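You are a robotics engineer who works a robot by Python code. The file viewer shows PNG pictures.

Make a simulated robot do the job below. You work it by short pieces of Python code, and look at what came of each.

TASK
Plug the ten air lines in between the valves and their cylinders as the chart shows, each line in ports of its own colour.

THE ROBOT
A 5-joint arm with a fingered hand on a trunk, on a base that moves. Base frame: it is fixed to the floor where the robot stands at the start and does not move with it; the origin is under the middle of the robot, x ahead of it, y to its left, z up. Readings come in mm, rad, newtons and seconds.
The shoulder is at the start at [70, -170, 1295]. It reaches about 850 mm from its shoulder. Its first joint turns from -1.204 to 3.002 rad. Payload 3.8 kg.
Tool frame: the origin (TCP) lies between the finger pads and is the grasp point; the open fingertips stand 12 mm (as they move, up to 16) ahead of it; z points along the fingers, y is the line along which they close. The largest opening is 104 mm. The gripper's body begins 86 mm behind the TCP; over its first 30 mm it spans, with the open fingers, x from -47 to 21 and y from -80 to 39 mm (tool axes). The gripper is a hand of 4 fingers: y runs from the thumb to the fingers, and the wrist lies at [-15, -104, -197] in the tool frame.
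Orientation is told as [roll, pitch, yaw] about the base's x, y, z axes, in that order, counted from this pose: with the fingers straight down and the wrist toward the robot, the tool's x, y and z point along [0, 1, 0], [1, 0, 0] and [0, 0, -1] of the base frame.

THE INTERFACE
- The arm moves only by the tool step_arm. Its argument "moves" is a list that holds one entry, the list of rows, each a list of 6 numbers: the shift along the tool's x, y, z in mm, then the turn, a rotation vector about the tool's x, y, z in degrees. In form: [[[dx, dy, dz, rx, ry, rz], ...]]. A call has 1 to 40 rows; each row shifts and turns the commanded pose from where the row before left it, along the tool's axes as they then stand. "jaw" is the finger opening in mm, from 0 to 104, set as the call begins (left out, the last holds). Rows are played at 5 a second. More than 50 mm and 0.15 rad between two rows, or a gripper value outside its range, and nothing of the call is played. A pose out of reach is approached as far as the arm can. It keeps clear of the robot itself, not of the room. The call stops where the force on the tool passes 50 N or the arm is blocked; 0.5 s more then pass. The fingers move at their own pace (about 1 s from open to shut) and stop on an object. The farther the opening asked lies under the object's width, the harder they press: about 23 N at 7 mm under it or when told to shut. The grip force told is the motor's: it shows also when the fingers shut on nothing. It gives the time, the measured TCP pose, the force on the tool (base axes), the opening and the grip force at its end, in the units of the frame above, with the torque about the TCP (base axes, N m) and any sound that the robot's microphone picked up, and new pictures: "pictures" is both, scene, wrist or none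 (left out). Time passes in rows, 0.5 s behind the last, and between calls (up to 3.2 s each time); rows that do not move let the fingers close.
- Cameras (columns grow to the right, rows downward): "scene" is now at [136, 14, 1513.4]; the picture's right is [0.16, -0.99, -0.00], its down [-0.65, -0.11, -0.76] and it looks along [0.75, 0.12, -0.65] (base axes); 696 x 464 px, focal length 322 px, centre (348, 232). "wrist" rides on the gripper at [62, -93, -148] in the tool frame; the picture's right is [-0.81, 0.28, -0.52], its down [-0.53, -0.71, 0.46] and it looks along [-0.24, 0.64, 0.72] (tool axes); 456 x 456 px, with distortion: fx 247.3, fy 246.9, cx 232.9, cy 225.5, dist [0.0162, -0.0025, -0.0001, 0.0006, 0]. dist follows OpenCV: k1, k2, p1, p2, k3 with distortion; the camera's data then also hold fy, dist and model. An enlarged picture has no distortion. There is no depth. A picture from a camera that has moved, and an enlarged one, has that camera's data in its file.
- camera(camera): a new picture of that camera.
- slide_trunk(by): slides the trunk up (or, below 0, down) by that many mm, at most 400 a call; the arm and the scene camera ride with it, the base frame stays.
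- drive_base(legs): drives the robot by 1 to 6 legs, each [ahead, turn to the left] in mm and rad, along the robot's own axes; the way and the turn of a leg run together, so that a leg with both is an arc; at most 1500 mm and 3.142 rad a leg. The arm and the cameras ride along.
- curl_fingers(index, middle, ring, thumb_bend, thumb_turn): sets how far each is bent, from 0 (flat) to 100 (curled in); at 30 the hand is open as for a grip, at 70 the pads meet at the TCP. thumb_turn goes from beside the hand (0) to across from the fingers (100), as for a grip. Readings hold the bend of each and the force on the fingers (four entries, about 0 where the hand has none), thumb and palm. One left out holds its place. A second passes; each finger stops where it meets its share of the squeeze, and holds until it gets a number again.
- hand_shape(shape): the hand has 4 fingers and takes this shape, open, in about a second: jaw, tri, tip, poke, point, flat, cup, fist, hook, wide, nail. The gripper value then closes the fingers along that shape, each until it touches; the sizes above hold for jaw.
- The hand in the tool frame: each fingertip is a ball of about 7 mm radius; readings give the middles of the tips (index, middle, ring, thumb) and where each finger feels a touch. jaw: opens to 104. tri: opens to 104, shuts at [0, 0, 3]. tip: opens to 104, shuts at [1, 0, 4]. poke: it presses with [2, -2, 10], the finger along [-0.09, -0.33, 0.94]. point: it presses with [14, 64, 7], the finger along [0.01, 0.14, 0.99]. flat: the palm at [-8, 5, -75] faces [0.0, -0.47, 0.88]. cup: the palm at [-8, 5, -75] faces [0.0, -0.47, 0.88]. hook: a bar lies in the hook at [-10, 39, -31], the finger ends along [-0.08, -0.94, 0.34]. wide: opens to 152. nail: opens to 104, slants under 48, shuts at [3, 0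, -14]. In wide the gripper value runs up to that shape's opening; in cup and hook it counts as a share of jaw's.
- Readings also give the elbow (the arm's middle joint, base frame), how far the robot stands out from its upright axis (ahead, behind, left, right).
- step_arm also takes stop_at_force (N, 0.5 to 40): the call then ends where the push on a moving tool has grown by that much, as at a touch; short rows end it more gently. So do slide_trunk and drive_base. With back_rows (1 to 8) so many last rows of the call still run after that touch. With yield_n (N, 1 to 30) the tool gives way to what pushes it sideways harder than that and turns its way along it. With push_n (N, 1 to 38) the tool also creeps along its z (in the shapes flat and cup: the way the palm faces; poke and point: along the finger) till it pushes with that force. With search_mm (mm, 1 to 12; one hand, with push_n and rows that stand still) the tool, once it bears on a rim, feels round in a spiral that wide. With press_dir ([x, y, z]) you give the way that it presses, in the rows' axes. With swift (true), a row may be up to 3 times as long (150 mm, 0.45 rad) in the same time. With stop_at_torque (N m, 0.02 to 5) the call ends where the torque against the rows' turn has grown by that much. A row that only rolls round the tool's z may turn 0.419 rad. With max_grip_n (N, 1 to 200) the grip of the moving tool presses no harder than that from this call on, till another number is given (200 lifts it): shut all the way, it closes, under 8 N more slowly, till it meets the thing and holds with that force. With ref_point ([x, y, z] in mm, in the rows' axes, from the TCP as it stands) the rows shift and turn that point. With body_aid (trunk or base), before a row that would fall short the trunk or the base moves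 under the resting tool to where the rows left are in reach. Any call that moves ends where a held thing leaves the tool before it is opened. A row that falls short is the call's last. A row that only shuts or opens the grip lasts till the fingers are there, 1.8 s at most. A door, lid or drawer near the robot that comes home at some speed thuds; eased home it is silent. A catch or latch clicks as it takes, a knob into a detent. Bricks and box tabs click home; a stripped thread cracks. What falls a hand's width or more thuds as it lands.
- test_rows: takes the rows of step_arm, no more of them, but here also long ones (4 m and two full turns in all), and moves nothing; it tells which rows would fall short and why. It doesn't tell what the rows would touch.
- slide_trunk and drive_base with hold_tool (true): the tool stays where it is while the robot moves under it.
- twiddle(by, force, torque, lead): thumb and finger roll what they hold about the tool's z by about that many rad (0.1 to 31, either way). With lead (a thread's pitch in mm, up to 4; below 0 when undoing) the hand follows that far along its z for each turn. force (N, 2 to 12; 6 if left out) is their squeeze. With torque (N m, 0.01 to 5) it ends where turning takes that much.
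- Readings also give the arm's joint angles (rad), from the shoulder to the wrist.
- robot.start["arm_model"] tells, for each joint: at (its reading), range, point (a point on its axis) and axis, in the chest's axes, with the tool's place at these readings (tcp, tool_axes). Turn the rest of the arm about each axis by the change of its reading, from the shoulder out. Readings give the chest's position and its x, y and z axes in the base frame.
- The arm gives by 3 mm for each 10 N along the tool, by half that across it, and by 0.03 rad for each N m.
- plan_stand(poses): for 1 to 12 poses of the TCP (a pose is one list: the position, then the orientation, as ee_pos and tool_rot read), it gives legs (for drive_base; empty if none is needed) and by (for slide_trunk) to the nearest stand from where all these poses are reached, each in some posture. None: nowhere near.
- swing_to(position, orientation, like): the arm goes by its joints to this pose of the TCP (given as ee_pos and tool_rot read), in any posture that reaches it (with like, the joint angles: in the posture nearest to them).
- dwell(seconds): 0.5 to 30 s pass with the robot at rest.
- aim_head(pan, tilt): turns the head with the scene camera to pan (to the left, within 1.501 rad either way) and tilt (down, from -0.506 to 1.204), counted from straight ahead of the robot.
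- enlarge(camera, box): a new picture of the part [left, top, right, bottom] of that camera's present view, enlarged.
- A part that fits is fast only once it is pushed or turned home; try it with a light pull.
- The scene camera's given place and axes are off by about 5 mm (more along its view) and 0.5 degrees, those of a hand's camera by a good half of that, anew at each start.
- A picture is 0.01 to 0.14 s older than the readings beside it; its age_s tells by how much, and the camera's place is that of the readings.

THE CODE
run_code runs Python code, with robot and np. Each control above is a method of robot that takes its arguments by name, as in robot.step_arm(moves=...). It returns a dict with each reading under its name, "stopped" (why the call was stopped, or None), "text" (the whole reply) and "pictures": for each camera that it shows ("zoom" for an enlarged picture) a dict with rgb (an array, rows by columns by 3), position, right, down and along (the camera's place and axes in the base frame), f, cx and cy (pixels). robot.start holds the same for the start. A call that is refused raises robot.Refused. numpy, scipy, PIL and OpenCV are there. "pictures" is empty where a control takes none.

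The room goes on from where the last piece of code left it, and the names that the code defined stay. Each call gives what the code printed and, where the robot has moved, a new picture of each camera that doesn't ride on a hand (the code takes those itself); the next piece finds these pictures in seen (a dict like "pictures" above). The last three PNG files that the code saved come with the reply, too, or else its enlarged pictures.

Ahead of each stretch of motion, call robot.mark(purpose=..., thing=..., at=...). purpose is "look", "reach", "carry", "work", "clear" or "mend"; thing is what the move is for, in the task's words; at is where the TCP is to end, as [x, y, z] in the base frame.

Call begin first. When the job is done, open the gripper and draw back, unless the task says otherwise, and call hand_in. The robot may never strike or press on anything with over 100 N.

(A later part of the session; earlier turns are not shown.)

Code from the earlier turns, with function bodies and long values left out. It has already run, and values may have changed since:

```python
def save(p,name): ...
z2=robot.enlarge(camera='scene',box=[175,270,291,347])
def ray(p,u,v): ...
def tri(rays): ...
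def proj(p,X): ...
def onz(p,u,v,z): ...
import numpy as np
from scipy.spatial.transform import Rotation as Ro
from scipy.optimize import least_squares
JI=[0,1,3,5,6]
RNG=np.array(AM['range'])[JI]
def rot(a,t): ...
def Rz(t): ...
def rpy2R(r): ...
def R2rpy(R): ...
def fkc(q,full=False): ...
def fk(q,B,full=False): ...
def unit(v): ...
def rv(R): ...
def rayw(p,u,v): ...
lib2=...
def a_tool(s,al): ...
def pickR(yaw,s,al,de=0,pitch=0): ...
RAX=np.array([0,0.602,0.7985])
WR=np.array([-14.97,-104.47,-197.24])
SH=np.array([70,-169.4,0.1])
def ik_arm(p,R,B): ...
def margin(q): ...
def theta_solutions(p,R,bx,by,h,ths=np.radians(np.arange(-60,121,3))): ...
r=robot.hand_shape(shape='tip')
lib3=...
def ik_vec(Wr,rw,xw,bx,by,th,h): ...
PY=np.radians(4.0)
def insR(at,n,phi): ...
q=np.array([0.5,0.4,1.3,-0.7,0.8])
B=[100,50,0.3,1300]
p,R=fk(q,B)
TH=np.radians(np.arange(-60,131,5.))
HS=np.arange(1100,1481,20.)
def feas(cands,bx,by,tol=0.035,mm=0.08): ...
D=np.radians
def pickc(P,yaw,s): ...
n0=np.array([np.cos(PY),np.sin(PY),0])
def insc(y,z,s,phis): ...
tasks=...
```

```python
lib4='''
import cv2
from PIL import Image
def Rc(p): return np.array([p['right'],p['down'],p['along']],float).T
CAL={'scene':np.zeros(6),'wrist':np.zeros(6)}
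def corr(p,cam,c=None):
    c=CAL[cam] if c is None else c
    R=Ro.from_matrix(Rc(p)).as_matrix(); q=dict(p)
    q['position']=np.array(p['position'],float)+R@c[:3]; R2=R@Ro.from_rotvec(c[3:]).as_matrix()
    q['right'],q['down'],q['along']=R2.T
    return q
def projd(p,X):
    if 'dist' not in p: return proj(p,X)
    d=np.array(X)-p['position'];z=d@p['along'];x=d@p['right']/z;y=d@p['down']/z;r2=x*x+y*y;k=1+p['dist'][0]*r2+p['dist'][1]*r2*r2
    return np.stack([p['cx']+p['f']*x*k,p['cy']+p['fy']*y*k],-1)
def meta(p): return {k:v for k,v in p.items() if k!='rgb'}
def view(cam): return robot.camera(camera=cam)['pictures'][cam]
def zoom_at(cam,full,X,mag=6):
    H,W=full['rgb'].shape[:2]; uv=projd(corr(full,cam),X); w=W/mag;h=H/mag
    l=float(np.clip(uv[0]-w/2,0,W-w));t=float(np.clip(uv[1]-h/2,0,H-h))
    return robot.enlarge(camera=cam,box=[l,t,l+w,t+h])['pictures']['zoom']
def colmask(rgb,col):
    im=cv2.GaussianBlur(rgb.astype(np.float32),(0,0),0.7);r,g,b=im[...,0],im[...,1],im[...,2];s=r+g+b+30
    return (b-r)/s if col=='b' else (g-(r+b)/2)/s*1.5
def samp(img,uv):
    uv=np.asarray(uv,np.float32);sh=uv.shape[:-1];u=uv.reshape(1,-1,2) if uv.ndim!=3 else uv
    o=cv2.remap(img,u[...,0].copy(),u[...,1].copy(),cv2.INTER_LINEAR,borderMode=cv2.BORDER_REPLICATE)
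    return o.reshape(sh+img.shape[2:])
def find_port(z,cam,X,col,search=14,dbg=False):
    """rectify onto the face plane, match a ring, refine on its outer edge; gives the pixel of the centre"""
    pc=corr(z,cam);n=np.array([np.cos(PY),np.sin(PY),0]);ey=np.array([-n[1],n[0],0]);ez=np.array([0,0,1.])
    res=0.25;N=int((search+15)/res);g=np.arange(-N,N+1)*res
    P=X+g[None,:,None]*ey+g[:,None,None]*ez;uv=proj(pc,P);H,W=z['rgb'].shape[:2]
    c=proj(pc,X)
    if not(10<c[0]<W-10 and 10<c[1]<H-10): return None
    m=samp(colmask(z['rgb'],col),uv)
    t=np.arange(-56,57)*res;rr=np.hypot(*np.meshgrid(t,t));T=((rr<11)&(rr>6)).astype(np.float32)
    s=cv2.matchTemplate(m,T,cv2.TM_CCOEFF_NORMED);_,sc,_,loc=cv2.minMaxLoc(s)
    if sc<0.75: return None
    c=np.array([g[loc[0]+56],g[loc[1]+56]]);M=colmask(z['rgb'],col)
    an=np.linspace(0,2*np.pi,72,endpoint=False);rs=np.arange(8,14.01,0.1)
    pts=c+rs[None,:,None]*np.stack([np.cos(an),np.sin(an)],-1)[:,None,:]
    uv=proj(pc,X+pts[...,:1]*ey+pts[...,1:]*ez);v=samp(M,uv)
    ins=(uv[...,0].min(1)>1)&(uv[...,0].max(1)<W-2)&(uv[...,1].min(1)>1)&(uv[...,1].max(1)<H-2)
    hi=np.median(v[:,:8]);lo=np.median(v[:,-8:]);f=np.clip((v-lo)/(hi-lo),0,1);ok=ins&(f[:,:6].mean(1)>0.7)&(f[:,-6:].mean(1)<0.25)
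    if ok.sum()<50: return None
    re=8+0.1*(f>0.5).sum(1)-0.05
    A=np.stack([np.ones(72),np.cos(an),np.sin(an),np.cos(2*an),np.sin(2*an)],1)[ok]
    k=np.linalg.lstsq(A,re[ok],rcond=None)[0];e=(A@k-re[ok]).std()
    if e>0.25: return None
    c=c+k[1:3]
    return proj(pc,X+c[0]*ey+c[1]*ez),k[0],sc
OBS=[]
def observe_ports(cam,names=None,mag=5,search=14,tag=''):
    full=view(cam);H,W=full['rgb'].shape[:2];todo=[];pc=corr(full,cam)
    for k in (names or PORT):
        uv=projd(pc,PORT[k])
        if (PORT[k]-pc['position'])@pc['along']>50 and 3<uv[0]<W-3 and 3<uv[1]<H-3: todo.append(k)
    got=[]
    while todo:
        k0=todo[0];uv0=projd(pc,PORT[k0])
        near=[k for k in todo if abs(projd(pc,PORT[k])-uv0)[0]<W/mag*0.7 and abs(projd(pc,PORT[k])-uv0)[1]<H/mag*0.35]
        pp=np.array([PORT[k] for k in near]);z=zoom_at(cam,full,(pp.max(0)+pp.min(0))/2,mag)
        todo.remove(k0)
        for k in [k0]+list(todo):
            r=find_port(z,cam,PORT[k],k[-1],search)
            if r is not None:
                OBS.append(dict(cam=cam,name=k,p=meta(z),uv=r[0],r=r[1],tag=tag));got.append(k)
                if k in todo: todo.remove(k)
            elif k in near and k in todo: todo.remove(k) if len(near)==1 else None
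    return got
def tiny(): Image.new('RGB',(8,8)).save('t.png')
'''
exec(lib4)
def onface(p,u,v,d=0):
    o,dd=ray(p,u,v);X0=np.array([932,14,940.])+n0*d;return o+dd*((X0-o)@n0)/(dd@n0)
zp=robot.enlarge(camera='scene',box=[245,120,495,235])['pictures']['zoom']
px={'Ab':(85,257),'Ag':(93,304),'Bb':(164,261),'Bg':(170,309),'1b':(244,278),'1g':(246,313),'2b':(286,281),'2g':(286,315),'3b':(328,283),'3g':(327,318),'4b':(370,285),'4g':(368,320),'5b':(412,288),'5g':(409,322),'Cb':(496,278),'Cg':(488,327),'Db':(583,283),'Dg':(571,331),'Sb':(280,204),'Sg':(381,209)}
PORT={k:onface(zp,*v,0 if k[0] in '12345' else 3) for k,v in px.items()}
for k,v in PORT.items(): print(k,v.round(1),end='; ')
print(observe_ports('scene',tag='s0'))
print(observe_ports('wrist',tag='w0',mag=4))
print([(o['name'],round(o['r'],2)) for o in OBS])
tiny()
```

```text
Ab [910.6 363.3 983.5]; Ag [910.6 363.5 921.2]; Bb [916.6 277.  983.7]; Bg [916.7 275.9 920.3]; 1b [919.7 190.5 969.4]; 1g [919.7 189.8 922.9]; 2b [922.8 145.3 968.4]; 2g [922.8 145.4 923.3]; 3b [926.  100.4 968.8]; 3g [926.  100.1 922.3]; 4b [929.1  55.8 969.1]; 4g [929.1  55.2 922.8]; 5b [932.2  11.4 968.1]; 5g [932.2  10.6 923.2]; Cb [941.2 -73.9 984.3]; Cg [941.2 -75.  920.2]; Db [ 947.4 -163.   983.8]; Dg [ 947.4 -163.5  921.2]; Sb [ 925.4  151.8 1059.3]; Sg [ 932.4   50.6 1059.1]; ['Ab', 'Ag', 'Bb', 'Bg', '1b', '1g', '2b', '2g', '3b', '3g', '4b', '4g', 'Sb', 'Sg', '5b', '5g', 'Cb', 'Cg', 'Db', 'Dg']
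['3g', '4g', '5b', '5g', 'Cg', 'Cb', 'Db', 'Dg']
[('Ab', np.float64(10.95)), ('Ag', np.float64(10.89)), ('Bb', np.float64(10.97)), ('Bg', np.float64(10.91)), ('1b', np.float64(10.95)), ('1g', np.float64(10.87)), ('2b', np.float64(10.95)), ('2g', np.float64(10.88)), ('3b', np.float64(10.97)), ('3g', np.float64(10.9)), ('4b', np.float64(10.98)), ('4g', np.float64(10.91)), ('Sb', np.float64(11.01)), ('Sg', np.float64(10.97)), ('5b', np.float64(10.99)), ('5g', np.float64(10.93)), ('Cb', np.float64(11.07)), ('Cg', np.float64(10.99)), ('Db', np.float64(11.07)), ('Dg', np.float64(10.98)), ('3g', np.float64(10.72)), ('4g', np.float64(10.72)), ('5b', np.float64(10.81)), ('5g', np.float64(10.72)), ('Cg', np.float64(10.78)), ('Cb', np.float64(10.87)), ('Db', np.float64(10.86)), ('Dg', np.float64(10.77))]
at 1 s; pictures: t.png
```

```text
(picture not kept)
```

```python
lib5='''
ZT=863.
def edge_x(y): return 513-0.06*y
def base_ok(bx,by,dmin=245): return (edge_x(by)-bx>=dmin)&(np.hypot(bx-530,by-500)>390)&(np.hypot(bx-590,by+360)>390)
def elbow_w(q,bx,by,th,h):
    q1,q2=q[...,0],q[...,1];ux,uy,uz=29.58,-339.52*np.sin(q2),-339.52*np.cos(q2)
    X=70+np.cos(q1)*ux-np.sin(q1)*uz;Y=-169.4+uy;Z=np.sin(q1)*ux+np.cos(q1)*uz
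    return bx+np.cos(th)*X-np.sin(th)*Y,by+np.sin(th)*X+np.cos(th)*Y,h+Z
def costmap(cands,bx,by,th,h,tol=0.03):
    best=np.full(np.broadcast(bx,by,th,h).shape,np.inf);arg=np.zeros(best.shape,int);Q=np.zeros(best.shape+(5,))
    for i,(p,R,c0) in enumerate(cands):
        for q,oop,m in ik_vec(p+R@WR,R@RAX,R[:,0],bx,by,th,h):
            ex,ey,ez=elbow_w(q,bx,by,th,h)
            ok=(np.abs(oop)<tol)&(m>0.08)&(q[...,2]>0.5)&(q[...,1]>-0.05)&((ez>985)|(ex<edge_x(ey)-90))&(ex<880)
            c=np.where(ok,c0+3*np.clip(0.3-m,0,1)+0.3*np.clip(q[...,1]-1.2,0,9)+np.clip(0.8-q[...,2],0,1)*2+np.abs(oop)*3,np.inf)
            u=c<best;best=np.where(u,c,best);arg=np.where(u,i,arg);Q=np.where(u[...,None],q,Q)
    return best,arg,Q
def wrap(a): return (a+np.pi)%(2*np.pi)-np.pi
def movecost(a,b):
    dx=b[0]-a[0];dy=b[1]-a[1];d=np.hypot(dx,dy);an=np.arctan2(dy,dx)
    f=np.abs(wrap(an-a[2]))+np.abs(wrap(b[2]-an));r=np.abs(wrap(an+np.pi-a[2]))+np.abs(wrap(b[2]-an-np.pi))
    t=np.where(d<1,np.abs(wrap(b[2]-a[2])),np.minimum(f,r))
    return t*1.0+d/300+np.where((d>1)|(t>0.01),0.4,0)+np.where(d>1,0.3,0)+np.abs(b[3]-a[3])/300+np.where(np.abs(b[3]-a[3])>25,0.3,0)
def getB(r): 
    c=r['chest position'];a=r['chest axes'][0];return np.array([c[0],c[1],np.arctan2(a[1],a[0]),c[2]])
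def plan_seq(B0,seq,K=1500,xs=np.arange(-20,281,30.),ys=np.arange(-90,331,30.),ths=np.radians(np.arange(-60,121,6.)),hs=np.arange(1174,1480,60.),show=True):
    xs=np.unique(np.r_[xs,B0[0]]);ys=np.unique(np.r_[ys,B0[1]]);ths=np.unique(np.r_[ths,B0[2]]);hs=np.unique(np.r_[hs,B0[3]])
    G=np.array(np.meshgrid(xs,ys,ths,hs,indexing='ij')).reshape(4,-1);G=G[:,base_ok(G[0],G[1])|((G[0]==B0[0])&(G[1]==B0[1]))]
    prev=np.array(B0,float)[:,None];pc=np.zeros(1);hist=[]
    for cands in seq:
        c,arg,Q=costmap(cands,*G);idx=np.nonzero(np.isfinite(c))[0]
        if len(idx)==0: print('none at step',len(hist));return None
        tot=np.empty(len(idx));bk=np.empty(len(idx),int)
        for s in range(0,len(idx),2000):
            M=movecost(prev[:,:,None],G[:,idx[s:s+2000]][:,None,:])+pc[:,None];tot[s:s+2000]=M.min(0);bk[s:s+2000]=M.argmin(0)
        tot+=c[idx];o=np.argsort(tot)[:K];hist.append((G[:,idx[o]],arg[idx[o]],Q[idx[o]],bk[o],tot[o]));prev=G[:,idx[o]];pc=tot[o]
    j=0;out=[]
    for g,a,Q,bk,t in hist[::-1]: out.append((g[:,j],a[j],Q[j],t[j]));j=bk[j]
    out=out[::-1]
    if show:
        for (g,a,q,t),c in zip(out,seq): print('B',g[0].round(),g[1].round(),np.degrees(g[2]).round(),g[3].round(),'par',c.par[a],'q',q.round(2),'cost',round(t,2))
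    return out
class CL(list): pass
def pickc(P,yaw,s,als=None,des=(-6,-3,0,3,6)):
    L=CL();L.par=[]
    for al in (als or ((22,28) if s>0 else (50,54))):
        for de in des: L.append((np.array([P[0],P[1],871.]),pickR(D(yaw),s,D(al),D(de)),abs(de)*0.06));L.par.append((al,de))
    return L
def insc(k,at,phis,pref=None,wgt=0.01):
    L=CL();L.par=[]
    for ph in phis: L.append((PORT[k]-15*n0,insR(at,n0,D(ph)),0 if pref is None else abs(ph-pref)*wgt));L.par.append(ph)
    return L
'''
exec(lib5)
AP=a_tool(-1,D(52));AF=a_tool(1,D(25))
import time;t0=time.time()
B=getB(r);print(B)
o=plan_seq(B,[pickc((783,-305),-85,-1),insc('Dg',AP,range(-80,30,4)),pickc((758,165),95,1),insc('3g',AF,range(-10,70,4)),pickc((783,-305+237),-83,-1),insc('4g',AP,range(-10,15,4))])
print(time.time()-t0)
```

```text
[   0.    -0.2    0.  1293.9]
B 130.0 60.0 36.0 1294.0 par (50, -3) q [-0.33  1.06  1.5  -1.15  0.59] cost 1.99
B 130.0 60.0 36.0 1294.0 par -80 q [ 0.34  0.71  1.18 -1.09 -1.95] cost 2.01
B 130.0 60.0 60.0 1294.0 par (28, 0) q [-0.75  1.38  1.8  -0.52  2.38] cost 2.92
B 130.0 60.0 60.0 1294.0 par 2 q [ 0.39  0.82  1.16 -1.74  2.3 ] cost 3.07
B 130.0 60.0 60.0 1294.0 par (54, 0) q [-0.47  1.03  1.7  -1.62  0.9 ] cost 3.15
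B 130.0 60.0 60.0 1354.0 par -6 q [-0.51  1.2   1.18  0.15  0.11] cost 3.66
11.756166219711304
at 1 s; pictures: none, as the robot has not moved
```

```python
def arc_end(B,l,t):
    ch=l*np.sinc(t/2/np.pi);return np.array([B[0]+ch*np.cos(B[2]+t/2),B[1]+ch*np.sin(B[2]+t/2),B[2]+t,B[3]+0*l])
ls,ts=np.meshgrid(np.arange(100,281,20.),np.radians(np.arange(10,62,4.)),indexing='ij')
G=arc_end(B,ls,ts)
c1=pickc((783,-305),-85,-1,als=(48,50,52,54),des=np.arange(-6,7,1.5));c2=insc('Dg',AP,range(-90,40,3))
a=costmap(c1,*G);b=costmap(c2,*G)
print('     ',np.degrees(ts[0]).round())
for i in range(len(ls)):
    print(ls[i,0],[ (c1.par[a[1][i,j]][0],float(c1.par[a[1][i,j]][1]),c2.par[b[1][i,j]] if np.isfinite(b[0][i,j]) else None) if np.isfinite(a[0][i,j]) else '-' for j in range(ls.shape[1])])
```

```text
[10. 14. 18. 22. 26. 30. 34. 38. 42. 46. 50. 54. 58.]
100.0 ['-', '-', '-', '-', '-', '-', '-', (48, -1.5, -78), (50, 0.0, -81), (54, 0.0, -84), (54, 4.5, -90), '-', '-']
120.0 ['-', '-', '-', '-', '-', '-', (48, -4.5, -75), (48, 0.0, -78), (52, 0.0, -81), (54, 0.0, -87), (54, 4.5, -90), '-', '-']
140.0 ['-', '-', '-', '-', '-', '-', (48, -3.0, -75), (48, 0.0, -81), (52, 0.0, -84), (54, 1.5, -87), (54, 6.0, -27), '-', '-']
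160.0 ['-', '-', '-', '-', '-', '-', (48, -3.0, -78), (48, 0.0, -81), (54, 0.0, -87), (54, 3.0, -90), '-', '-', '-']
180.0 ['-', '-', '-', '-', '-', '-', (48, -1.5, -78), (50, 0.0, -84), (54, 0.0, -87), (54, 4.5, 0), '-', '-', '-']
200.0 ['-', '-', '-', '-', '-', (48, -6.0, -75), (48, -1.5, None), (50, 0.0, -84), (54, 0.0, 3), '-', '-', '-', '-']
220.0 ['-', '-', '-', '-', '-', (48, -4.5, -75), (48, -1.5, -81), (52, 0.0, -84), (54, 1.5, -90), '-', '-', '-', '-']
240.0 ['-', '-', '-', '-', '-', (48, -4.5, -78), (48, -1.5, -81), (54, -3.0, 21), '-', '-', '-', '-', '-']
260.0 ['-', '-', '-', '-', '-', (48, -4.5, -78), (50, -3.0, 15), (54, -1.5, -87), '-', '-', '-', '-', '-']
280.0 ['-', '-', '-', '-', '-', (48, -4.5, -78), (54, -6.0, 36), '-', '-', '-', '-', '-', '-']
at 1 s; pictures: none, as the robot has not moved
```

```python
def phi_sols(P,at,n,B,phis=np.arange(-120,120,1.)):
    out=[];prev={}
    for ph in phis:
        R=insR(at,n,D(ph));cur={}
        for k,(q,oop) in enumerate(ik_arm(P,R,B)):
            cur[k]=oop
            if k in prev and prev[k]*oop<=0 and margin(q)>0: out.append((ph,q))
        prev=cur
    return out
for l,t,h in [(160,40,1294),(160,30,1294),(160,20,1294),(160,10,1294),(160,40,1400),(160,40,1200),(220,40,1294),(220,25,1294)]:
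    Bq=arc_end(B,l,D(t));Bq[3]=h
    print(l,t,h,Bq[:2].round(),[(ph,q.round(2).tolist()) for ph,q in phi_sols(PORT['Dg']-15*n0,AP,n0,Bq)])
```

```text
160 40 1294 [147.  53.] [(np.float64(-83.0), [0.17, 0.8, 1.3, -1.15, -1.81])]
160 30 1294 [153.  41.] [(np.float64(-73.0), [0.39, 0.58, 1.28, -1.15, -1.99])]
160 20 1294 [157.  27.] [(np.float64(-64.0), [0.56, 0.36, 1.21, -1.14, -2.12])]
160 10 1294 [159.  14.] [(np.float64(-56.0), [0.7, 0.15, 1.07, -1.09, -2.21])]
160 40 1400 [147.  53.] [(np.float64(-74.0), [0.24, 0.69, 0.94, -0.79, -1.77])]
160 40 1200 [147.  53.] [(np.float64(-91.0), [0.2, 0.9, 1.49, -1.4, -1.91]), (np.float64(9.0), [-0.41, 1.44, 0.98, 0.76, 0.36])]
220 40 1294 [203.  74.] [(np.float64(-87.0), [-0.08, 0.89, 1.54, -1.25, -1.66]), (np.float64(12.0), [-0.43, 1.22, 0.93, 0.84, 0.18])]
220 25 1294 [213.  47.] [(np.float64(-71.0), [0.27, 0.52, 1.54, -1.26, -1.98])]
at 1 s; pictures: none, as the robot has not moved
```

```python
o=plan_seq(B,[pickc((783,-305),-85,-1),insc('Dg',AP,range(-68,-20,3)),pickc((758,165),95,1),insc('3g',AF,range(-10,70,4)),pickc((846,-68),-83,-1),insc('4g',AP,range(-10,15,4)),pickc((824,398),95,1),insc('Ag',AF,range(-10,70,4))])
for bx,by in [(200,100),(240,120),(240,160),(200,160)]:
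    for th in (5,12,19,26,33):
        Bq=np.array([bx,by,D(th),1294.]);a=costmap(c1,*Bq[:,None])
        print(bx,by,th,c1.par[a[1][0]] if np.isfinite(a[0][0]) else None,[(ph,q.round(2).tolist()) for ph,q in phi_sols(PORT['Dg']-15*n0,AP,n0,Bq)])
```

```text
B 190.0 0.0 42.0 1294.0 par (50, 0) q [-0.7   1.19  1.82 -1.39  1.04] cost 2.11
B 190.0 -0.0 30.0 1294.0 par -68 q [ 0.31  0.55  1.49 -1.27 -1.9 ] cost 2.81
B 190.0 -0.0 30.0 1294.0 par (22, -3) q [ 0.18  0.01  1.77 -1.17  0.56] cost 3.01
B 190.0 -0.0 30.0 1294.0 par 38 q [ 0.67  0.18  1.25 -1.62  2.2 ] cost 3.02
B 190.0 -0.0 66.0 1294.0 par (54, 0) q [-0.43  1.02  1.67 -1.69  0.92] cost 4.06
B 190.0 0.0 54.0 1294.0 par -2 q [-0.51  1.3   1.64 -0.18  0.2 ] cost 4.7
B 190.0 0.0 54.0 1294.0 par (28, 0) q [ 0.53  0.21  1.19 -0.96  0.99] cost 4.71
B 190.0 0.0 54.0 1294.0 par 42 q [ 0.85  0.26  0.87 -1.45  2.55] cost 4.78
200 100 5 None [(np.float64(-63.0), [0.59, 0.18, 1.22, -1.13, -2.33])]
200 100 12 None [(np.float64(-67.0), [0.49, 0.33, 1.32, -1.15, -2.24])]
200 100 19 None [(np.float64(-72.0), [0.38, 0.47, 1.4, -1.17, -2.13])]
200 100 26 (48, np.float64(-4.5)) [(np.float64(-77.0), [0.24, 0.63, 1.46, -1.18, -1.99])]
200 100 33 (48, np.float64(0.0)) [(np.float64(-83.0), [0.08, 0.78, 1.49, -1.19, -1.83]), (np.float64(-52.0), [-1.15, 2.05, 1.5, -0.3, 0.25])]
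240 120 5 None [(np.float64(-66.0), [0.46, 0.23, 1.43, -1.19, -2.33])]
240 120 12 None [(np.float64(-70.0), [0.35, 0.38, 1.51, -1.21, -2.21])]
240 120 19 None [(np.float64(-75.0), [0.23, 0.54, 1.57, -1.21, -2.08])]
240 120 26 (48, np.float64(-3.0)) [(np.float64(-80.0), [0.08, 0.7, 1.61, -1.22, -1.91])]
240 120 33 (54, np.float64(-4.5)) [(np.float64(-85.0), [-0.11, 0.87, 1.64, -1.22, -1.69]), (np.float64(-1.0), [-0.59, 1.36, 1.18, 0.61, 0.08])]
240 160 5 None [(np.float64(-70.0), [0.45, 0.3, 1.39, -1.15, -2.36])]
240 160 12 None [(np.float64(-75.0), [0.33, 0.45, 1.47, -1.15, -2.24])]
240 160 19 (48, np.float64(-4.5)) [(np.float64(-79.0), [0.2, 0.61, 1.53, -1.15, -2.08])]
240 160 26 (48, np.float64(-3.0)) [(np.float64(-84.0), [0.03, 0.78, 1.57, -1.15, -1.89])]
240 160 33 None [(np.float64(-89.0), [-0.18, 0.94, 1.59, -1.16, -1.65]), (np.float64(-4.0), [-0.6, 1.37, 1.07, 0.7, 0.05])]
200 160 5 None [(np.float64(-69.0), [0.59, 0.27, 1.17, -1.06, -2.39])]
200 160 12 None [(np.float64(-74.0), [0.47, 0.41, 1.27, -1.08, -2.29])]
200 160 19 (48, np.float64(-4.5)) [(np.float64(-78.0), [0.34, 0.57, 1.34, -1.09, -2.16])]
200 160 26 (48, np.float64(-1.5)) [(np.float64(-83.0), [0.18, 0.73, 1.39, -1.09, -1.99])]
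200 160 33 (52, np.float64(-1.5)) [(np.float64(-89.0), [-0.01, 0.87, 1.42, -1.09, -1.81]), (np.float64(-54.0), [-1.11, 1.92, 1.41, -0.21, 0.1])]
at 1 s; pictures: none, as the robot has not moved
```

```python
robot.mark(purpose='reach',thing='green air line, right plug',at=[587,177,982])
r=robot.drive_base(legs=[[140,0],[50,0.733]]);print(r['text'])
robot.mark(purpose='look',thing='panel and air lines',at=list(r['ee_pos']))
r=robot.aim_head(pan=-0.82,tilt=0.92);print(r['text'])
print(meta(r['pictures']['scene']))
print(observe_ports('scene',tag='s1'))
print(observe_ports('wrist',tag='w1',mag=4))
save(view('wrist'),'w.png')
```

```text
clock: 4.4
ee_pos: [585.9, 177.6, 981.6]
tool_rot: [0.01, 0.0, 0.741]
contact_force: [0.0, -0.7, 0.4]
torque: [0.0, -0.01, 0.01]
gripper_width: 104.0
grasp_force: 0.0
shape: tip
bend: [30.0, 93.0, 95.0, 30.0, 97.0]
finger forces: [0.0, 0.1, 0.0, 0.0, 0.1, 0.0]
fingertips: [[0.3, 59.0, 1.8], [-8.7, -4.1, -46.8], [-25.9, -8.2, -54.6], [-0.3, -60.1, 2.1]]
joint angles: [0.063, -0.012, 0.0, 2.498, 0.0, -1.913, -0.005]
elbow: [386.7, -25.5, 957.2]
trunk travel left (down, up): [-747.0, 193.0]
robot x, y, heading: [182.5, 20.1, 0.735]
stands out: [473.0, 272.0, 309.0, 309.0]
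chest position: [184.0, 16.9, 1295.0]
chest axes: [[0.7423, 0.6701, -0.0002], [-0.6701, 0.7423, 0.0002], [0.0003, 0.0, 1.0]]
head pan, tilt: [0.164, 0.714]
clock: 6.0
ee_pos: [585.7, 177.4, 981.7]
tool_rot: [0.01, 0.0, 0.741]
contact_force: [1.1, -0.2, -0.6]
torque: [0.02, 0.0, 0.04]
gripper_width: 104.0
grasp_force: 0.0
shape: tip
bend: [30.0, 93.0, 95.0, 30.0, 97.0]
finger forces: [0.0, 0.1, 0.1, 0.1, 0.1, 0.0]
fingertips: [[0.3, 59.0, 1.8], [-8.7, -4.1, -46.8], [-25.9, -8.2, -54.6], [-0.3, -60.1, 2.1]]
joint angles: [0.063, -0.012, 0.0, 2.498, 0.0, -1.913, -0.005]
elbow: [384.1, -23.8, 957.4]
trunk travel left (down, up): [-747.0, 193.0]
robot x, y, heading: [182.5, 20.0, 0.734]
stands out: [473.0, 272.0, 309.0, 309.0]
chest position: [183.8, 16.7, 1295.0]
chest axes: [[0.7426, 0.6697, 0.0], [-0.6697, 0.7426, 0.0001], [0.0001, -0.0001, 1.0]]
head pan, tilt: [-0.819, 0.92]
{'position': array([ 297.6,   44.5, 1496.4]), 'right': array([-0.085, -0.996, -0.   ]), 'down': array([-0.793,  0.068, -0.606]), 'along': array([ 0.604, -0.051, -0.795]), 'f': 321.9, 'cx': 348.0, 'cy': 232.0, 'age_s': 0.049}
['Ab', 'Ag', 'Bb', 'Bg', '1b', '1g', '2b', '2g', '3b', '3g', 'Sb', '4b', '4g', '5b', '5g', 'Cb', 'Cg', 'Db', 'Dg', 'Sg']
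['Ab', 'Ag', 'Bb']
at 6 s; pictures: scene, w.png
```

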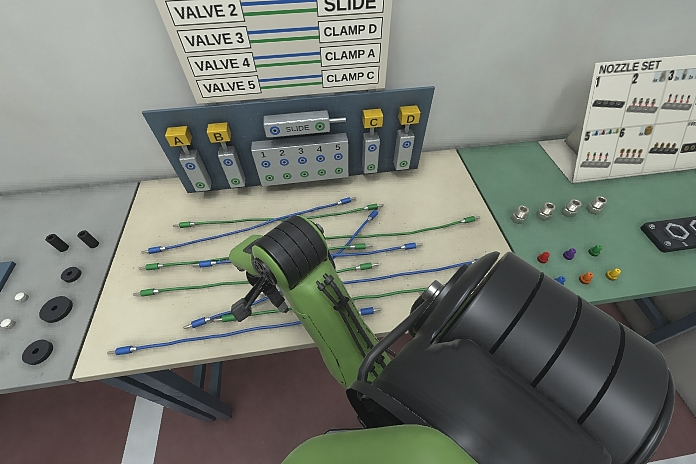

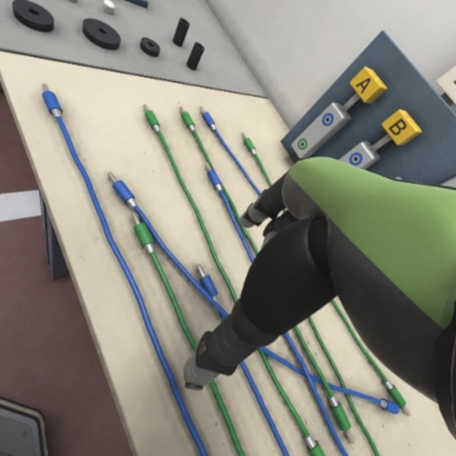

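```python
lib6='''
NAMES=list(PORT)
def bundle(obs=None,show=True,wpos=1.0):
    obs=obs or OBS
    X0=np.array([PORT[k] for k in NAMES])
    Rs=np.array([Ro.from_matrix(Rc(o['p'])).as_matrix() for o in obs]);Os=np.array([o['p']['position'] for o in obs])
    xy=np.array([[(o['uv'][0]-o['p']['cx'])/o['p']['f'],(o['uv'][1]-o['p']['cy'])/o['p']['f']] for o in obs])
    ci=np.array([o['cam']=='wrist' for o in obs]).astype(int);pi=np.array([NAMES.index(o['name']) for o in obs])
    tags=sorted(set((o['tag'],o['cam']) for o in obs));ti=np.array([tags.index((o['tag'],o['cam'])) for o in obs]);nt=len(tags)
    def f(x):
        c=x[:12].reshape(2,6);X=x[12:72].reshape(-1,3);e=x[72:].reshape(nt,6)
        cc=c[ci]+e[ti]
        d=np.einsum('nji,nj->ni',Rs,X[pi]-Os)-cc[:,:3];d=Ro.from_rotvec(-cc[:,3:]).apply(d)
        res=(d[:,:2]-xy*d[:,2:])/0.15
        return np.r_[res.ravel(),c[0,:3]/5,c[0,3:]/0.009,c[1,:3]/3,c[1,3:]/0.005,(e[:,:3]/(0.2*wpos)).ravel(),(e[:,3:]/(0.0005*wpos)).ravel()]
    s=least_squares(f,np.r_[CAL['scene'],CAL['wrist'],X0.ravel(),np.zeros(nt*6)],loss='soft_l1',x_scale='jac')
    CAL['scene']=s.x[:6];CAL['wrist']=s.x[6:12]
    for k,X in zip(NAMES,s.x[12:72].reshape(-1,3)): PORT[k]=X
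    sd=np.sqrt(np.diag(np.linalg.inv(s.jac.T@s.jac)))
    if show:
        print('rms mm',(s.fun[:2*len(obs)]*0.15).std().round(3),'n',len(obs))
        for i,c in enumerate(CAL): print(c,CAL[c][:3].round(1),(CAL[c][3:]*1000).round(1),'sd',sd[6*i:6*i+3].round(1),(sd[6*i+3:6*i+6]*1000).round(1))
        print('port sd',sd[12:72].reshape(-1,3).mean(0).round(2))
    return s,tags
'''
exec(lib6)
s,tags=bundle()
for k,v in PORT.items(): print(k,v.round(1))
print(tags,s.x[72:].reshape(-1,6)*[1,1,1,1e3,1e3,1e3])
```

```text
rms mm 0.01 n 51
scene [ 1.  -0.8  4.9] [ 4.7 -6.1  5. ] sd [2.2 3.6 2.9] [3.5 2.9 2.9]
wrist [ 1.2 -1.3  6.8] [-1.2  2.5  1.9] sd [2.6 2.6 2.8] [3.6 3.4 2.9]
port sd [4.65 3.08 3.69]
Ab [935.9 378.  973.6]
Ag [936.1 378.1 909.5]
Bb [941.4 288.2 973.5]
Bg [941.6 288.3 909.4]
1b [947.  200.4 956.3]
1g [947.2 200.5 909.2]
2b [949.8 154.5 956.3]
2g [950.  154.5 909.2]
3b [952.6 108.5 956.2]
3g [952.8 108.6 909.2]
4b [955.3  62.6 956.3]
4g [955.6  62.7 909.1]
5b [958.4  16.7 956.1]
5g [958.5  16.7 909. ]
Cb [963.8 -71.2 973. ]
Cg [964.  -71.2 908.9]
Db [ 969.5 -161.1  972.8]
Dg [ 969.7 -161.1  908.6]
Sb [ 949.1  160.3 1050.4]
Sg [ 955.6   56.5 1050.2]
[('s0', 'scene'), ('s1', 'scene'), ('w0', 'wrist'), ('w1', 'wrist')] [[ 0.002 -0.011  0.044  0.037  0.089 -0.029]
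 [-0.001  0.009 -0.038 -0.024 -0.105  0.042]
 [ 0.031  0.014  0.012 -0.075  0.102  0.061]
 [-0.026 -0.019  0.     0.063 -0.079 -0.043]]
at 6 s; pictures: none, as the robot has not moved
```

```python
lib7='''
from scipy.spatial import ConvexHull
PL=dict(rb=8.0,hl=14.0)
def axvec(yaw,pit): return np.array([np.cos(yaw)*np.cos(pit),np.sin(yaw)*np.cos(pit),np.sin(pit)])
def circ(c,a,r,n=32):
    u=unit(np.cross(a,[0.02,0.03,1]));v=np.cross(a,u);t=np.linspace(0,2*np.pi,n,endpoint=False)
    return c+r*(np.cos(t)[:,None]*u+np.sin(t)[:,None]*v)
def hull(pc,c,a,rb,hl):
    uv=proj(pc,np.r_[circ(c+a*hl,a,rb),circ(c-a*hl,a,rb)]);h=ConvexHull(uv);return uv[h.vertices],h.equations
def edges(z,pc,c,a,col,rng_mm,rb,hl):
    V,_=hull(pc,c,a,rb,hl);V2=np.r_[V,V[:1]];seg=np.diff(V2,axis=0);l=np.linalg.norm(seg,axis=1);s=np.r_[0,np.cumsum(l)]
    t=np.linspace(0,s[-1],110,endpoint=False);i=np.searchsorted(s,t,side='right')-1
    P=V2[i]+seg[i]*((t-s[i])/l[i])[:,None];N=np.stack([seg[i,1],-seg[i,0]],1)/l[i][:,None]
    if ((P-P.mean(0))*N).sum()<0: N=-N
    sc=pc['f']/((c-pc['position'])@pc['along']);R=rng_mm*sc+4;ds=np.arange(-R,R+.01,0.25)
    uv=P[:,None]+ds[None,:,None]*N[:,None]
    if '_m'+col not in z: z['_m'+col]=colmask(z['rgb'],col);z['_f']=z['rgb'].astype(np.float32)
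    m=samp(z['_m'+col],uv);im=samp(z['_f'],uv);H,W=z['rgb'].shape[:2];out=[];thr=0.11
    for k in range(len(P)):
        if uv[k].min()<1 or uv[k,:,0].max()>W-2 or uv[k,:,1].max()>H-2: continue
        b=m[k]>thr;j=np.nonzero(b[:-1]&~b[1:])[0];j=j[(j>=14)&(j<len(ds)-15)]
        if len(j)==0: continue
        j=j[np.argmin(np.abs(ds[j]))]
        if not(b[j-12:j].all() and (~b[j+2:j+14]).all()): continue
        ci=im[k,j-12:j-6].mean(0);co=im[k,j+9:j+14].mean(0);w=(lambda x:(x[...,2]-x[...,0]) if col=='b' else x[...,1]-(x[...,0]+x[...,2])/2)
        if np.linalg.norm(co-ci)>70: d=co-ci;f=(im[k,j-8:j+10]-ci)@d/(d@d)
        else: f=(w(im[k,j-8:j+10])-w(ci))/(w(co)-w(ci)-1e-6)
        out.append(np.r_[P[k]+N[k]*(ds[j-8]+0.25*(np.clip(1-f,0,1).sum()-0.5)),co.sum()/3])
    return np.array(out).reshape(-1,3)
def fit_plug(views,c,a,col,mode='free',zc=None,size=False,rngs=(5,3,1.5,0.8,0.6),prior=(3,0.15),dark=0):
    """views: list of (cam, zoom picture). mode 'table': centre height zc, level axis."""
    c=np.array(c,float);a=unit(a);c0=c.copy();a0=a.copy();u=unit(np.cross([0.001,0,1],a0));v=np.cross(a0,u)
    x=np.array([0,0,0,0,0,PL['rb'],PL['hl']]);pcs=[corr(z,cam) for cam,z in views]
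    def un(x):
        cc=c0+x[:3];aa=unit(a0+u*x[3]+v*x[4]);return cc,aa,x[5],x[6]
    for rg in rngs:
        cc,aa,rb,hl=un(x);E=[edges(z,pc,cc,aa,col,rg,rb,hl) for (cam,z),pc in zip(views,pcs)];E=[e[e[:,2]>dark] for e in E]
        def f(x,raw=False):
            cc,aa,rb,hl=un(x);rs=[]
            for e,pc in zip(E,pcs):
                _,eq=hull(pc,cc,aa,rb,hl);sc=pc['f']/((cc-pc['position'])@pc['along'])
                rs.append((e[:,:2]@eq[:,:2].T+eq[:,2]).max(1)/sc)
            if raw: return rs
            d=np.concatenate(rs);s=rg*0.25;d=np.sign(d)*np.sqrt(np.log1p((d/s)**2))*s/0.3
            w=0.5 if size else 500
            pr=[x[:3]/prior[0],x[3:5]/prior[1],[(rb-PL['rb'])*w,(hl-PL['hl'])*w]]
            if mode=='table': pr.append([(cc[2]-zc)*30,aa[2]*300])
            return np.concatenate([d]+pr)
        s=least_squares(f,x,x_scale=[1,1,1,.05,.05,1,1],diff_step=None,max_nfev=30);x=s.x
    cc,aa,rb,hl=un(x);rs=f(x,True)
    sd=np.sqrt(np.diag(np.linalg.inv(s.jac.T@s.jac)))
    return dict(c=cc,a=aa,rb=rb,hl=hl,E=E,n=[int((np.abs(r)<0.35).sum()) for r in rs],rms=[float(np.round(np.median(np.abs(r)),2)) if len(r) else None for r in rs],views=views,sd=sd,yaw=np.degrees(np.arctan2(aa[1],aa[0])),pit=np.degrees(np.arcsin(aa[2])))
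def overlay(F,name='o.png',size=300,extra=(),half=42):
    ims=[]
    for (cam,z),e in zip(F['views'],F['E']):
        pc=corr(z,cam);c,a=F['c'],F['a'];sc=pc['f']/((c-pc['position'])@pc['along']);uv=proj(pc,c+a*4);k=size/(2*half*sc)
        M=np.array([[k,0,size/2-k*uv[0]],[0,k,size/2-k*uv[1]]]);im=cv2.warpAffine(z['rgb'],M,(size,size),flags=cv2.INTER_CUBIC)
        T=lambda p:np.round((p@M[:,:2].T+M[:,2])*16).astype(np.int32)
        cv2.polylines(im,[T(hull(pc,c,a,F['rb'],F['hl'])[0])],True,(255,60,0),1,cv2.LINE_AA,4)
        cv2.polylines(im,[T(hull(pc,c+a*(F['hl']+PL.get('lp',16)/2),a,PL.get('rp',3.2),PL.get('lp',16)/2)[0])],True,(255,0,255),1,cv2.LINE_AA,4)
        for q in T(e[:,:2]): cv2.circle(im,tuple(int(t) for t in q),12,(255,255,0),-1,cv2.LINE_AA,4)
        for X in extra: cv2.circle(im,tuple(int(t) for t in T(proj(pc,X))),32,(0,255,255),1,cv2.LINE_AA,4)
        ims.append(im)
    im=np.hstack(ims)
    if name: Image.fromarray(im).save(name)
    return im
def fstr(F): return f"c {F['c'].round(1)} yaw {F['yaw']:.1f} pit {F['pit']:.1f} rb {F['rb']:.2f} hl {F['hl']:.2f} n {F['n']} med {F['rms']}"
'''
exec(lib7)
S1=view('scene');W1=view('wrist');s1=corr(S1,'scene');w1=corr(W1,'wrist')
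ims=[]
for nm,a,b,col,yaw in [('b5L',(123,350),(51,101),'b',96),('g4L',(146,292),(152,118),'g',93),('b3L',(197,323),(123,191),'b',107),('g3L',(152,266),(188,119),'g',95)]:
    X,e=tri([ray(s1,*a),rayw(w1,*b)])
    F=fit_plug([('scene',zoom_at('scene',S1,X)),('wrist',zoom_at('wrist',W1,X,4))],X,axvec(D(yaw),0),col,size=True)
    print(nm,X.round(1),np.round(e,1),fstr(F));ims.append(overlay(F,None,220))
Image.fromarray(np.vstack([np.hstack(ims[:2]),np.hstack(ims[2:])])).save('o.png')
```

```text
b5L [536.7 465.4 863.1] [0.1 0.1] c [538.5 464.7 857.5] yaw 97.3 pit 9.1 rb 6.96 hl 14.35 n [72, 71] med [0.15, 0.08]
g4L [662.5 460.  859.7] [0. 0.] c [660.6 455.4 860.9] yaw 93.2 pit -2.0 rb 6.90 hl 12.09 n [91, 90] med [0.02, 0.06]
b3L [584.6 338.3 851.6] [0. 0.] c [583.7 334.2 855.2] yaw 114.0 pit 12.2 rb 6.95 hl 12.98 n [94, 74] med [0.1, 0.14]
g3L [727.5 464.2 862.3] [0.2 0.2] c [727.3 465.3 860.3] yaw 93.9 pit -0.4 rb 6.87 hl 10.68 n [92, 88] med [0.05, 0.09]
at 6 s; pictures: o.png
```

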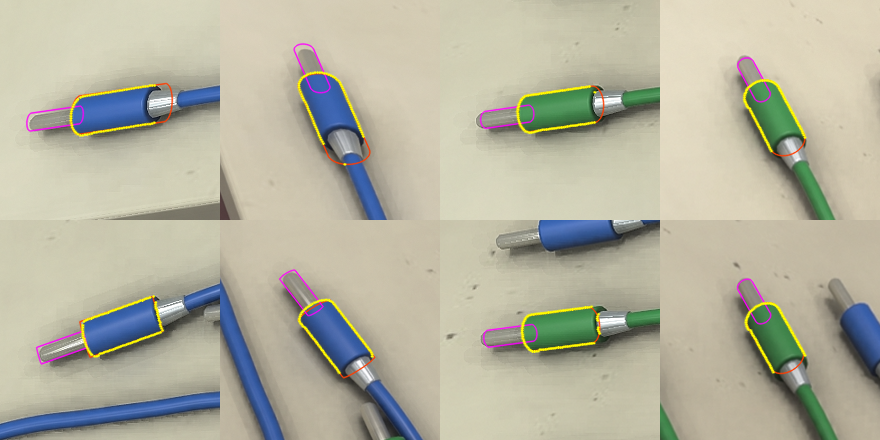

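```python
PL.update(rb=6.95,hl=12.0,lp=15,rp=2.9)
src=lib7.replace("PL=dict(rb=8.0,hl=14.0)","").replace("    sc=pc['f']/((c-pc['position'])@pc['along']);R=rng_mm*sc+4;","""    sc=pc['f']/((c-pc['position'])@pc['along']);keep=np.ones(len(P),bool)
    for cc,r_,h_ in ((c-a*(hl+6),4.8,6),(c+a*(hl+7),3.2,7)):
        eq=hull(pc,cc,a,r_,h_)[1];keep&=(P@eq[:,:2].T+eq[:,2]).max(1)>min(rng_mm*0.5,0.6)*sc
    P=P[keep];N=N[keep];R=rng_mm*sc+4;""")
exec(src);lib7b=src
Z2=z2['pictures']['zoom'];ims=[]
for nm,a,b,col,yaw in [('b5L',(123,350),(51,101),'b',96),('g4L',(146,292),(152,118),'g',93),('b3L',(197,323),(123,191),'b',107),('g5L',(229,318),(143,234),'g',95)]:
    o,d=ray(s1,*a);X=onz(s1,*a,859)
    F=fit_plug([('scene',zoom_at('scene',S1,X)),('wrist',zoom_at('wrist',W1,X,4)),('scene',Z2)],X,axvec(D(yaw),0),col,size=True,rngs=(6,4,3,2,1.5,1,0.6))
    print(nm,X.round(1),fstr(F));ims.append(overlay(F,None,200))
Image.fromarray(np.vstack(ims)).save('o.png')
```

```text
b5L [538.4 468.2 859. ] c [538.3 466.5 857.5] yaw 94.8 pit 0.6 rb 6.96 hl 12.67 n [83, 59, 80] med [0.09, 0.13, 0.05]
g4L [662.9 460.5 859. ] c [661.8 456.2 858.9] yaw 95.5 pit 1.4 rb 6.94 hl 12.60 n [86, 62, 78] med [0.03, 0.27, 0.06]
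b3L [581.3 334.9 859. ] c [582.6 332.4 858.1] yaw 106.9 pit -1.0 rb 6.92 hl 12.31 n [83, 66, 81] med [0.1, 0.14, 0.02]
g5L [586.4 270.9 859. ] c [587.  272.1 858.3] yaw 94.5 pit -0.3 rb 7.01 hl 12.01 n [76, 71, 80] med [0.06, 0.06, 0.07]
at 6 s; pictures: o.png
```

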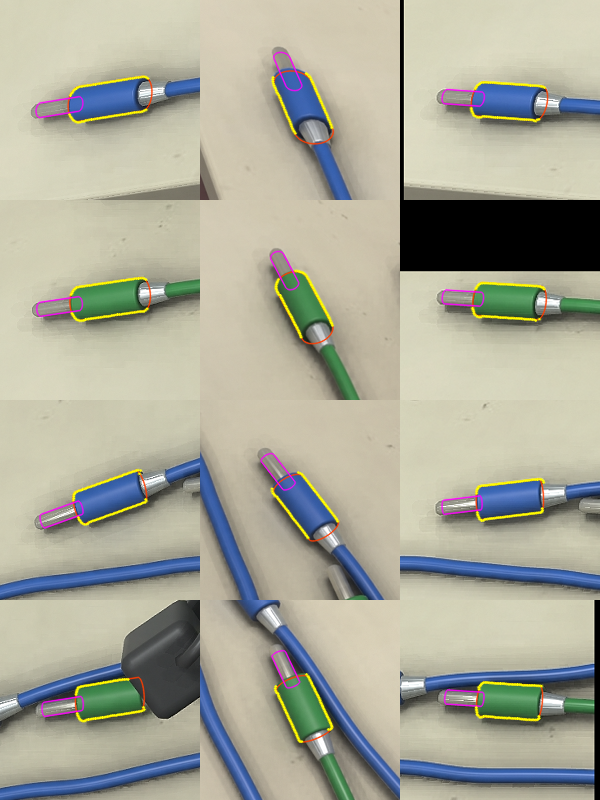

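```python
PL.update(rb=6.97,hl=12.5);ZP=858.2;ZT=851.2
lib8='''
def table_plug(full,uv,yaw,col,cam='scene',X=None):
    if X is None:
        o,d=rayw(corr(full,cam),*uv);X=o+d*(ZP-o[2])/d[2]
    return fit_plug([(cam,zoom_at(cam,full,X,6 if cam=='scene' else 4))],X,axvec(D(yaw),0),col,mode='table',zc=ZP,rngs=(7,5,3,2,1.2,0.6),prior=(6,0.4))
ST={}
def upd(r,cmd=None):
    ST['r']=r;ST['B']=getB(r);ST['q']=np.array(r['joint angles'])[JI];ST['p']=np.array(r['ee_pos']);ST['R']=rpy2R(r['tool_rot']);ST['cmd']=cmd
    return r
def brief(r):
    t=np.array(r['fingertips'])
    return f"t {r['clock']} stop {r['stopped']} p {r['ee_pos']} F {r['contact_force']} T {r['torque']} w {r['gripper_width']} g {r['grasp_force']} tips {t[0]} {t[3]} q {np.array(r['joint angles'])[JI]} h {r['chest position'][2]} "+' '.join(f"{k}: {v}" for k,v in r.items() if k not in KNOWN)
KNOWN=set(robot.start.keys())
def ik5(p,R,B,q0,ref=np.zeros(3),axis=None,wr=60.,wfree=2.):
    """place tool point ref at p; orientation as near R as the arm allows (axis: tool axis that has to hold)"""
    def f(q):
        pp,RR=fk(q,B);e=rv(R.T@RR)
        if axis is not None: e=(e-axis*(e@axis))*wr*10+axis*(e@axis)*wfree*10
        else: e=e*wr
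        return np.r_[(pp+RR@ref-p)*3,e]
    s=least_squares(f,np.clip(q0,RNG[:,0]+1e-3,RNG[:,1]-1e-3),bounds=(RNG[:,0],RNG[:,1]));return s.x
def resample(Q,B,dmax=40,amax=0.125,ein=2,eout=3):
    """Q dense joint path -> poses evenly spaced with soft start and end"""
    P=[fk(q,B) for q in Q]
    ds=[max(np.linalg.norm(P[i+1][0]-P[i][0])/dmax,np.linalg.norm(rv(P[i][1].T@P[i+1][1]))/amax,np.abs(Q[i+1]-Q[i]).max()/0.2)+1e-9 for i in range(len(Q)-1)]
    s=np.r_[0,np.cumsum(ds)];n=max(1,int(np.ceil(s[-1])))
    while True:
        w=np.array([min(1,(i+1)/(ein+1),(n-i)/(eout+1)) for i in range(n)])
        if w.sum()>=s[-1]: break
        n+=1
    t=np.cumsum(w)/w.sum()*s[-1]
    return np.stack([np.interp(t,s,Q[:,j]) for j in range(5)],1)
def bez(qs,n=120):
    qs=np.array(qs,float)
    from scipy.interpolate import BSpline
    k=min(3,len(qs)-1);m=len(qs);kn=np.r_[[0]*k,np.linspace(0,1,m-k+1),[1]*k]
    return BSpline(kn,qs,k)(np.linspace(0,1,n))
def rows_of(poses,start):
    p,R=start;rows=[]
    for p2,R2 in poses:
        rows.append(np.r_[R.T@(p2-p),np.degrees(rv(R.T@R2))].tolist());p,R=p2,R2
    return rows
HS_=[((0,15,3),8),((0,-15,3),8),((4,30,-14),9),((8,40,-35),10),((-11,30,-21),9),((-29,30,-23),9),((10,28,-72),14),((-34,28,-72),14),((-12,-15,-100),36),((0,-33,-22),10),((0,-42,-55),15),((0,-45,-90),22),((62,-93,-156),24),((-15,-65,-145),40),((-15,-104,-197),58)]
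HP=np.array([h[0] for h in HS_],float);HR=np.array([h[1] for h in HS_],float)
def clear(Q,B):
    """least clearance to table and to the port faces plane, hand; elbow height"""
    zt=[];fc=[];el=[]
    for q in Q:
        p,R,pts,_=fk(q,B,True);X=p+HP@R.T;zt.append((X[:,2]-HR-ZT).min());fc.append(((PORT['3g']-X)@n0-HR).min());el.append(pts[2][2]-ZT)
    return np.array(zt),np.array(fc),np.array(el)
def start_pose(): return ST['cmd'] if ST['cmd'] is not None else (ST['p'],ST['R'])
def play(Q,test=False,poses=None,**kw):
    poses=poses or [fk(q,ST['B']) for q in Q];rows=rows_of(poses,start_pose())
    if test: return robot.test_rows(moves=[rows])['text'].split('fingertips')[0]
    r=robot.step_arm(moves=[rows],**kw);upd(r,poses[-1] if r['stopped'] is None else None)
    p,R=poses[-1];print(brief(r));print('   err',(ST['p']-p).round(1),(rv(ST['R']@R.T)*1000).round(0),'model',(fk(ST['q'],ST['B'])[0]-ST['p']).round(1))
    return r
'''
exec(lib8)
upd(r)
pp=np.array([PORT[k] for k in NAMES if k[0] in '12345']);k=np.polyfit(pp[:,1],pp[:,0],1);PY=-np.arctan(k[0]);n0=axvec(PY,0);print(np.degrees(PY))
ims=[];PG={}
for nm,uv,col,yaw in [('g2R',(468,219),'g',-85),('g1R',(371,208),'g',-83),('b1R',(344,201),'b',-75),('b3R',(373,214),'b',-50),('b2R',(409,246),'b',-87),('g1L',(186,225),'g',94)]:
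    F=table_plug(S1,uv,yaw,col);PG[nm]=F;print(nm,fstr(F));ims.append(overlay(F,None,200))
Image.fromarray(np.vstack([np.hstack(ims[:3]),np.hstack(ims[3:])])).save('o.png')
```

```text
3.5258769993927657
g2R c [ 799.9 -304.9  858.2] yaw -78.6 pit 0.0 rb 6.97 hl 12.50 n [81] med [0.06]
g1R c [866.1 -64.9 858.2] yaw -81.0 pit -0.0 rb 6.97 hl 12.50 n [81] med [0.12]
b1R c [894.3   4.1 858.2] yaw -72.5 pit -0.0 rb 6.97 hl 12.50 n [84] med [0.11]
b3R c [837.9 -62.9 858.2] yaw -44.2 pit -0.0 rb 6.97 hl 12.50 n [77] med [0.05]
b2R c [ 732.3 -138.6  858.2] yaw -84.6 pit -0.0 rb 6.97 hl 12.50 n [82] med [0.06]
g1L c [849.6 417.3 858.2] yaw 93.0 pit 0.0 rb 6.97 hl 12.50 n [85] med [0.05]
at 6 s; pictures: o.png
```

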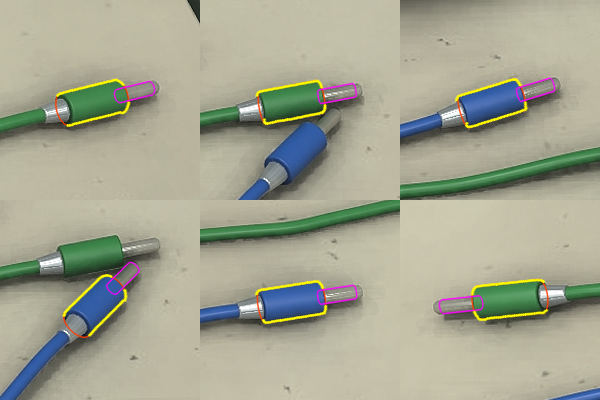

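```python
lib9='''
from scipy.optimize import brentq
GP=np.array([0.5,0,4.0])
def pick_sols(c,yaw,s,B,als,gp=GP,dy=0):
    out=[]
    for al in als:
        prev={}
        for de in np.arange(-20,20.1,1.):
            R=pickR(D(yaw+dy),s,D(al),D(de));cur={}
            for k,(q,oop) in enumerate(ik_arm(c-R@gp,R,B)):
                cur[k]=oop
                if k in prev and prev[k]*oop<=0 and margin(q)>0: out.append((al,round(de-abs(oop)/(abs(oop)+abs(prev[k])),2),q))
            prev=cur
    return out
'''
exec(lib9)
F=PG['g2R']
for x in pick_sols(F['c'],F['yaw'],-1,ST['B'],[46,48,50,52,54,56]): print(x)
```

```text
(46, np.float64(0.16), array([-0.849,  1.323,  1.737, -1.14 ,  1.224]))
(48, np.float64(-1.39), array([-0.785,  1.275,  1.728, -1.168,  1.105]))
(50, np.float64(-3.19), array([-0.727,  1.231,  1.718, -1.197,  0.993]))
(52, np.float64(-5.25), array([-0.675,  1.191,  1.707, -1.227,  0.889]))
(54, np.float64(-7.6), array([-0.628,  1.153,  1.695, -1.255,  0.79 ]))
(56, np.float64(-10.24), array([-0.578,  1.12 ,  1.679, -1.283,  0.68 ]))
at 6 s; pictures: none, as the robot has not moved
```

```python
B=ST['B'];al,de,qg=pick_sols(F['c'],F['yaw'],-1,B,[50])[0];Rg=pickR(D(F['yaw']),-1,D(al),D(de))
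qa=ik5(F['c']+[0,0,45],Rg,B,qg,GP);qb=ik5(F['c']+[0,0,110],Rg,B,qa,GP)
print(qa,qb,np.degrees(rv(fk(qa,B)[1]@Rg.T)))
Q=resample(bez([ST['q'],qb,qa]),B)
WC=np.array([62,-93,-148.]);WRc=np.array([[-0.81,0.28,-0.52],[-0.53,-0.71,0.46],[-0.24,0.64,0.72]])
def wvis(q,B):
    p,R=fk(q,B);o=[]
    for k,X in PORT.items():
        d=WRc@(R.T@(X-p)-WC)
        if d[2]>0:
            u,v=232.9+247*d[0]/d[2],225.5+247*d[1]/d[2]
            if 5<u<451 and 5<v<451 and not(u>240 and v>150 and v<400): o.append(k)
    return o
zt,fc,el=clear(Q,B)
for i,q in enumerate(Q): print(i,fk(q,B)[0].round(),zt[i].round(),fc[i].round(),el[i].round(),' '.join(wvis(q,B)))
print(play(Q,test=True))
```

```text
[-0.879  1.414  1.833 -1.367  1.19 ] [-0.767  1.416  1.905 -1.68   1.038] [-5.372 -5.14  -0.21 ]
0 [589. 168. 974.] 111.0 301.0 106.0 Ab Ag Bb
1 [595. 149. 957.] 94.0 296.0 106.0 Ab Ag Bb Bg
2 [604. 120. 935.] 71.0 288.0 108.0 Ab Ag Bb Bg 1b
3 [612.  88. 916.] 51.0 281.0 113.0 Ag Bb Bg 1b 1g 2b 2g
4 [621.  55. 899.] 34.0 274.0 121.0 Bg 1b 1g 2b 2g 3b 3g 4b
5 [629.  21. 885.] 19.0 267.0 132.0 1g 2b 2g 3b 3g 4b 4g 5b
6 [639. -14. 874.] 9.0 260.0 146.0 2g 3b 3g 4b 4g 5b 5g
7 [648. -50. 867.] 1.0 253.0 162.0 4b 4g 5b 5g
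8 [659. -86. 863.] -3.0 246.0 182.0 5b 5g Cb Cg
9 [ 671. -122.  862.] -3.0 237.0 204.0 Cb Cg
10 [ 684. -157.  865.] 1.0 228.0 228.0 Cb Cg Db Dg
11 [ 700. -192.  872.] 8.0 217.0 255.0 Cb Cg Db Dg
12 [ 718. -224.  881.] 18.0 204.0 283.0 Db Dg
13 [ 738. -253.  894.] 31.0 186.0 313.0 Db Dg
14 [ 763. -278.  908.] 46.0 164.0 345.0 Db Dg
15 [ 785. -294.  916.] 55.0 145.0 370.0 Db Dg
16 [ 799. -301.  913.] 52.0 133.0 385.0 Db Dg
17 [ 799. -302.  906.] 45.0 133.0 387.0 Db Dg
every row is in reach
at 6 s; pictures: scene
```

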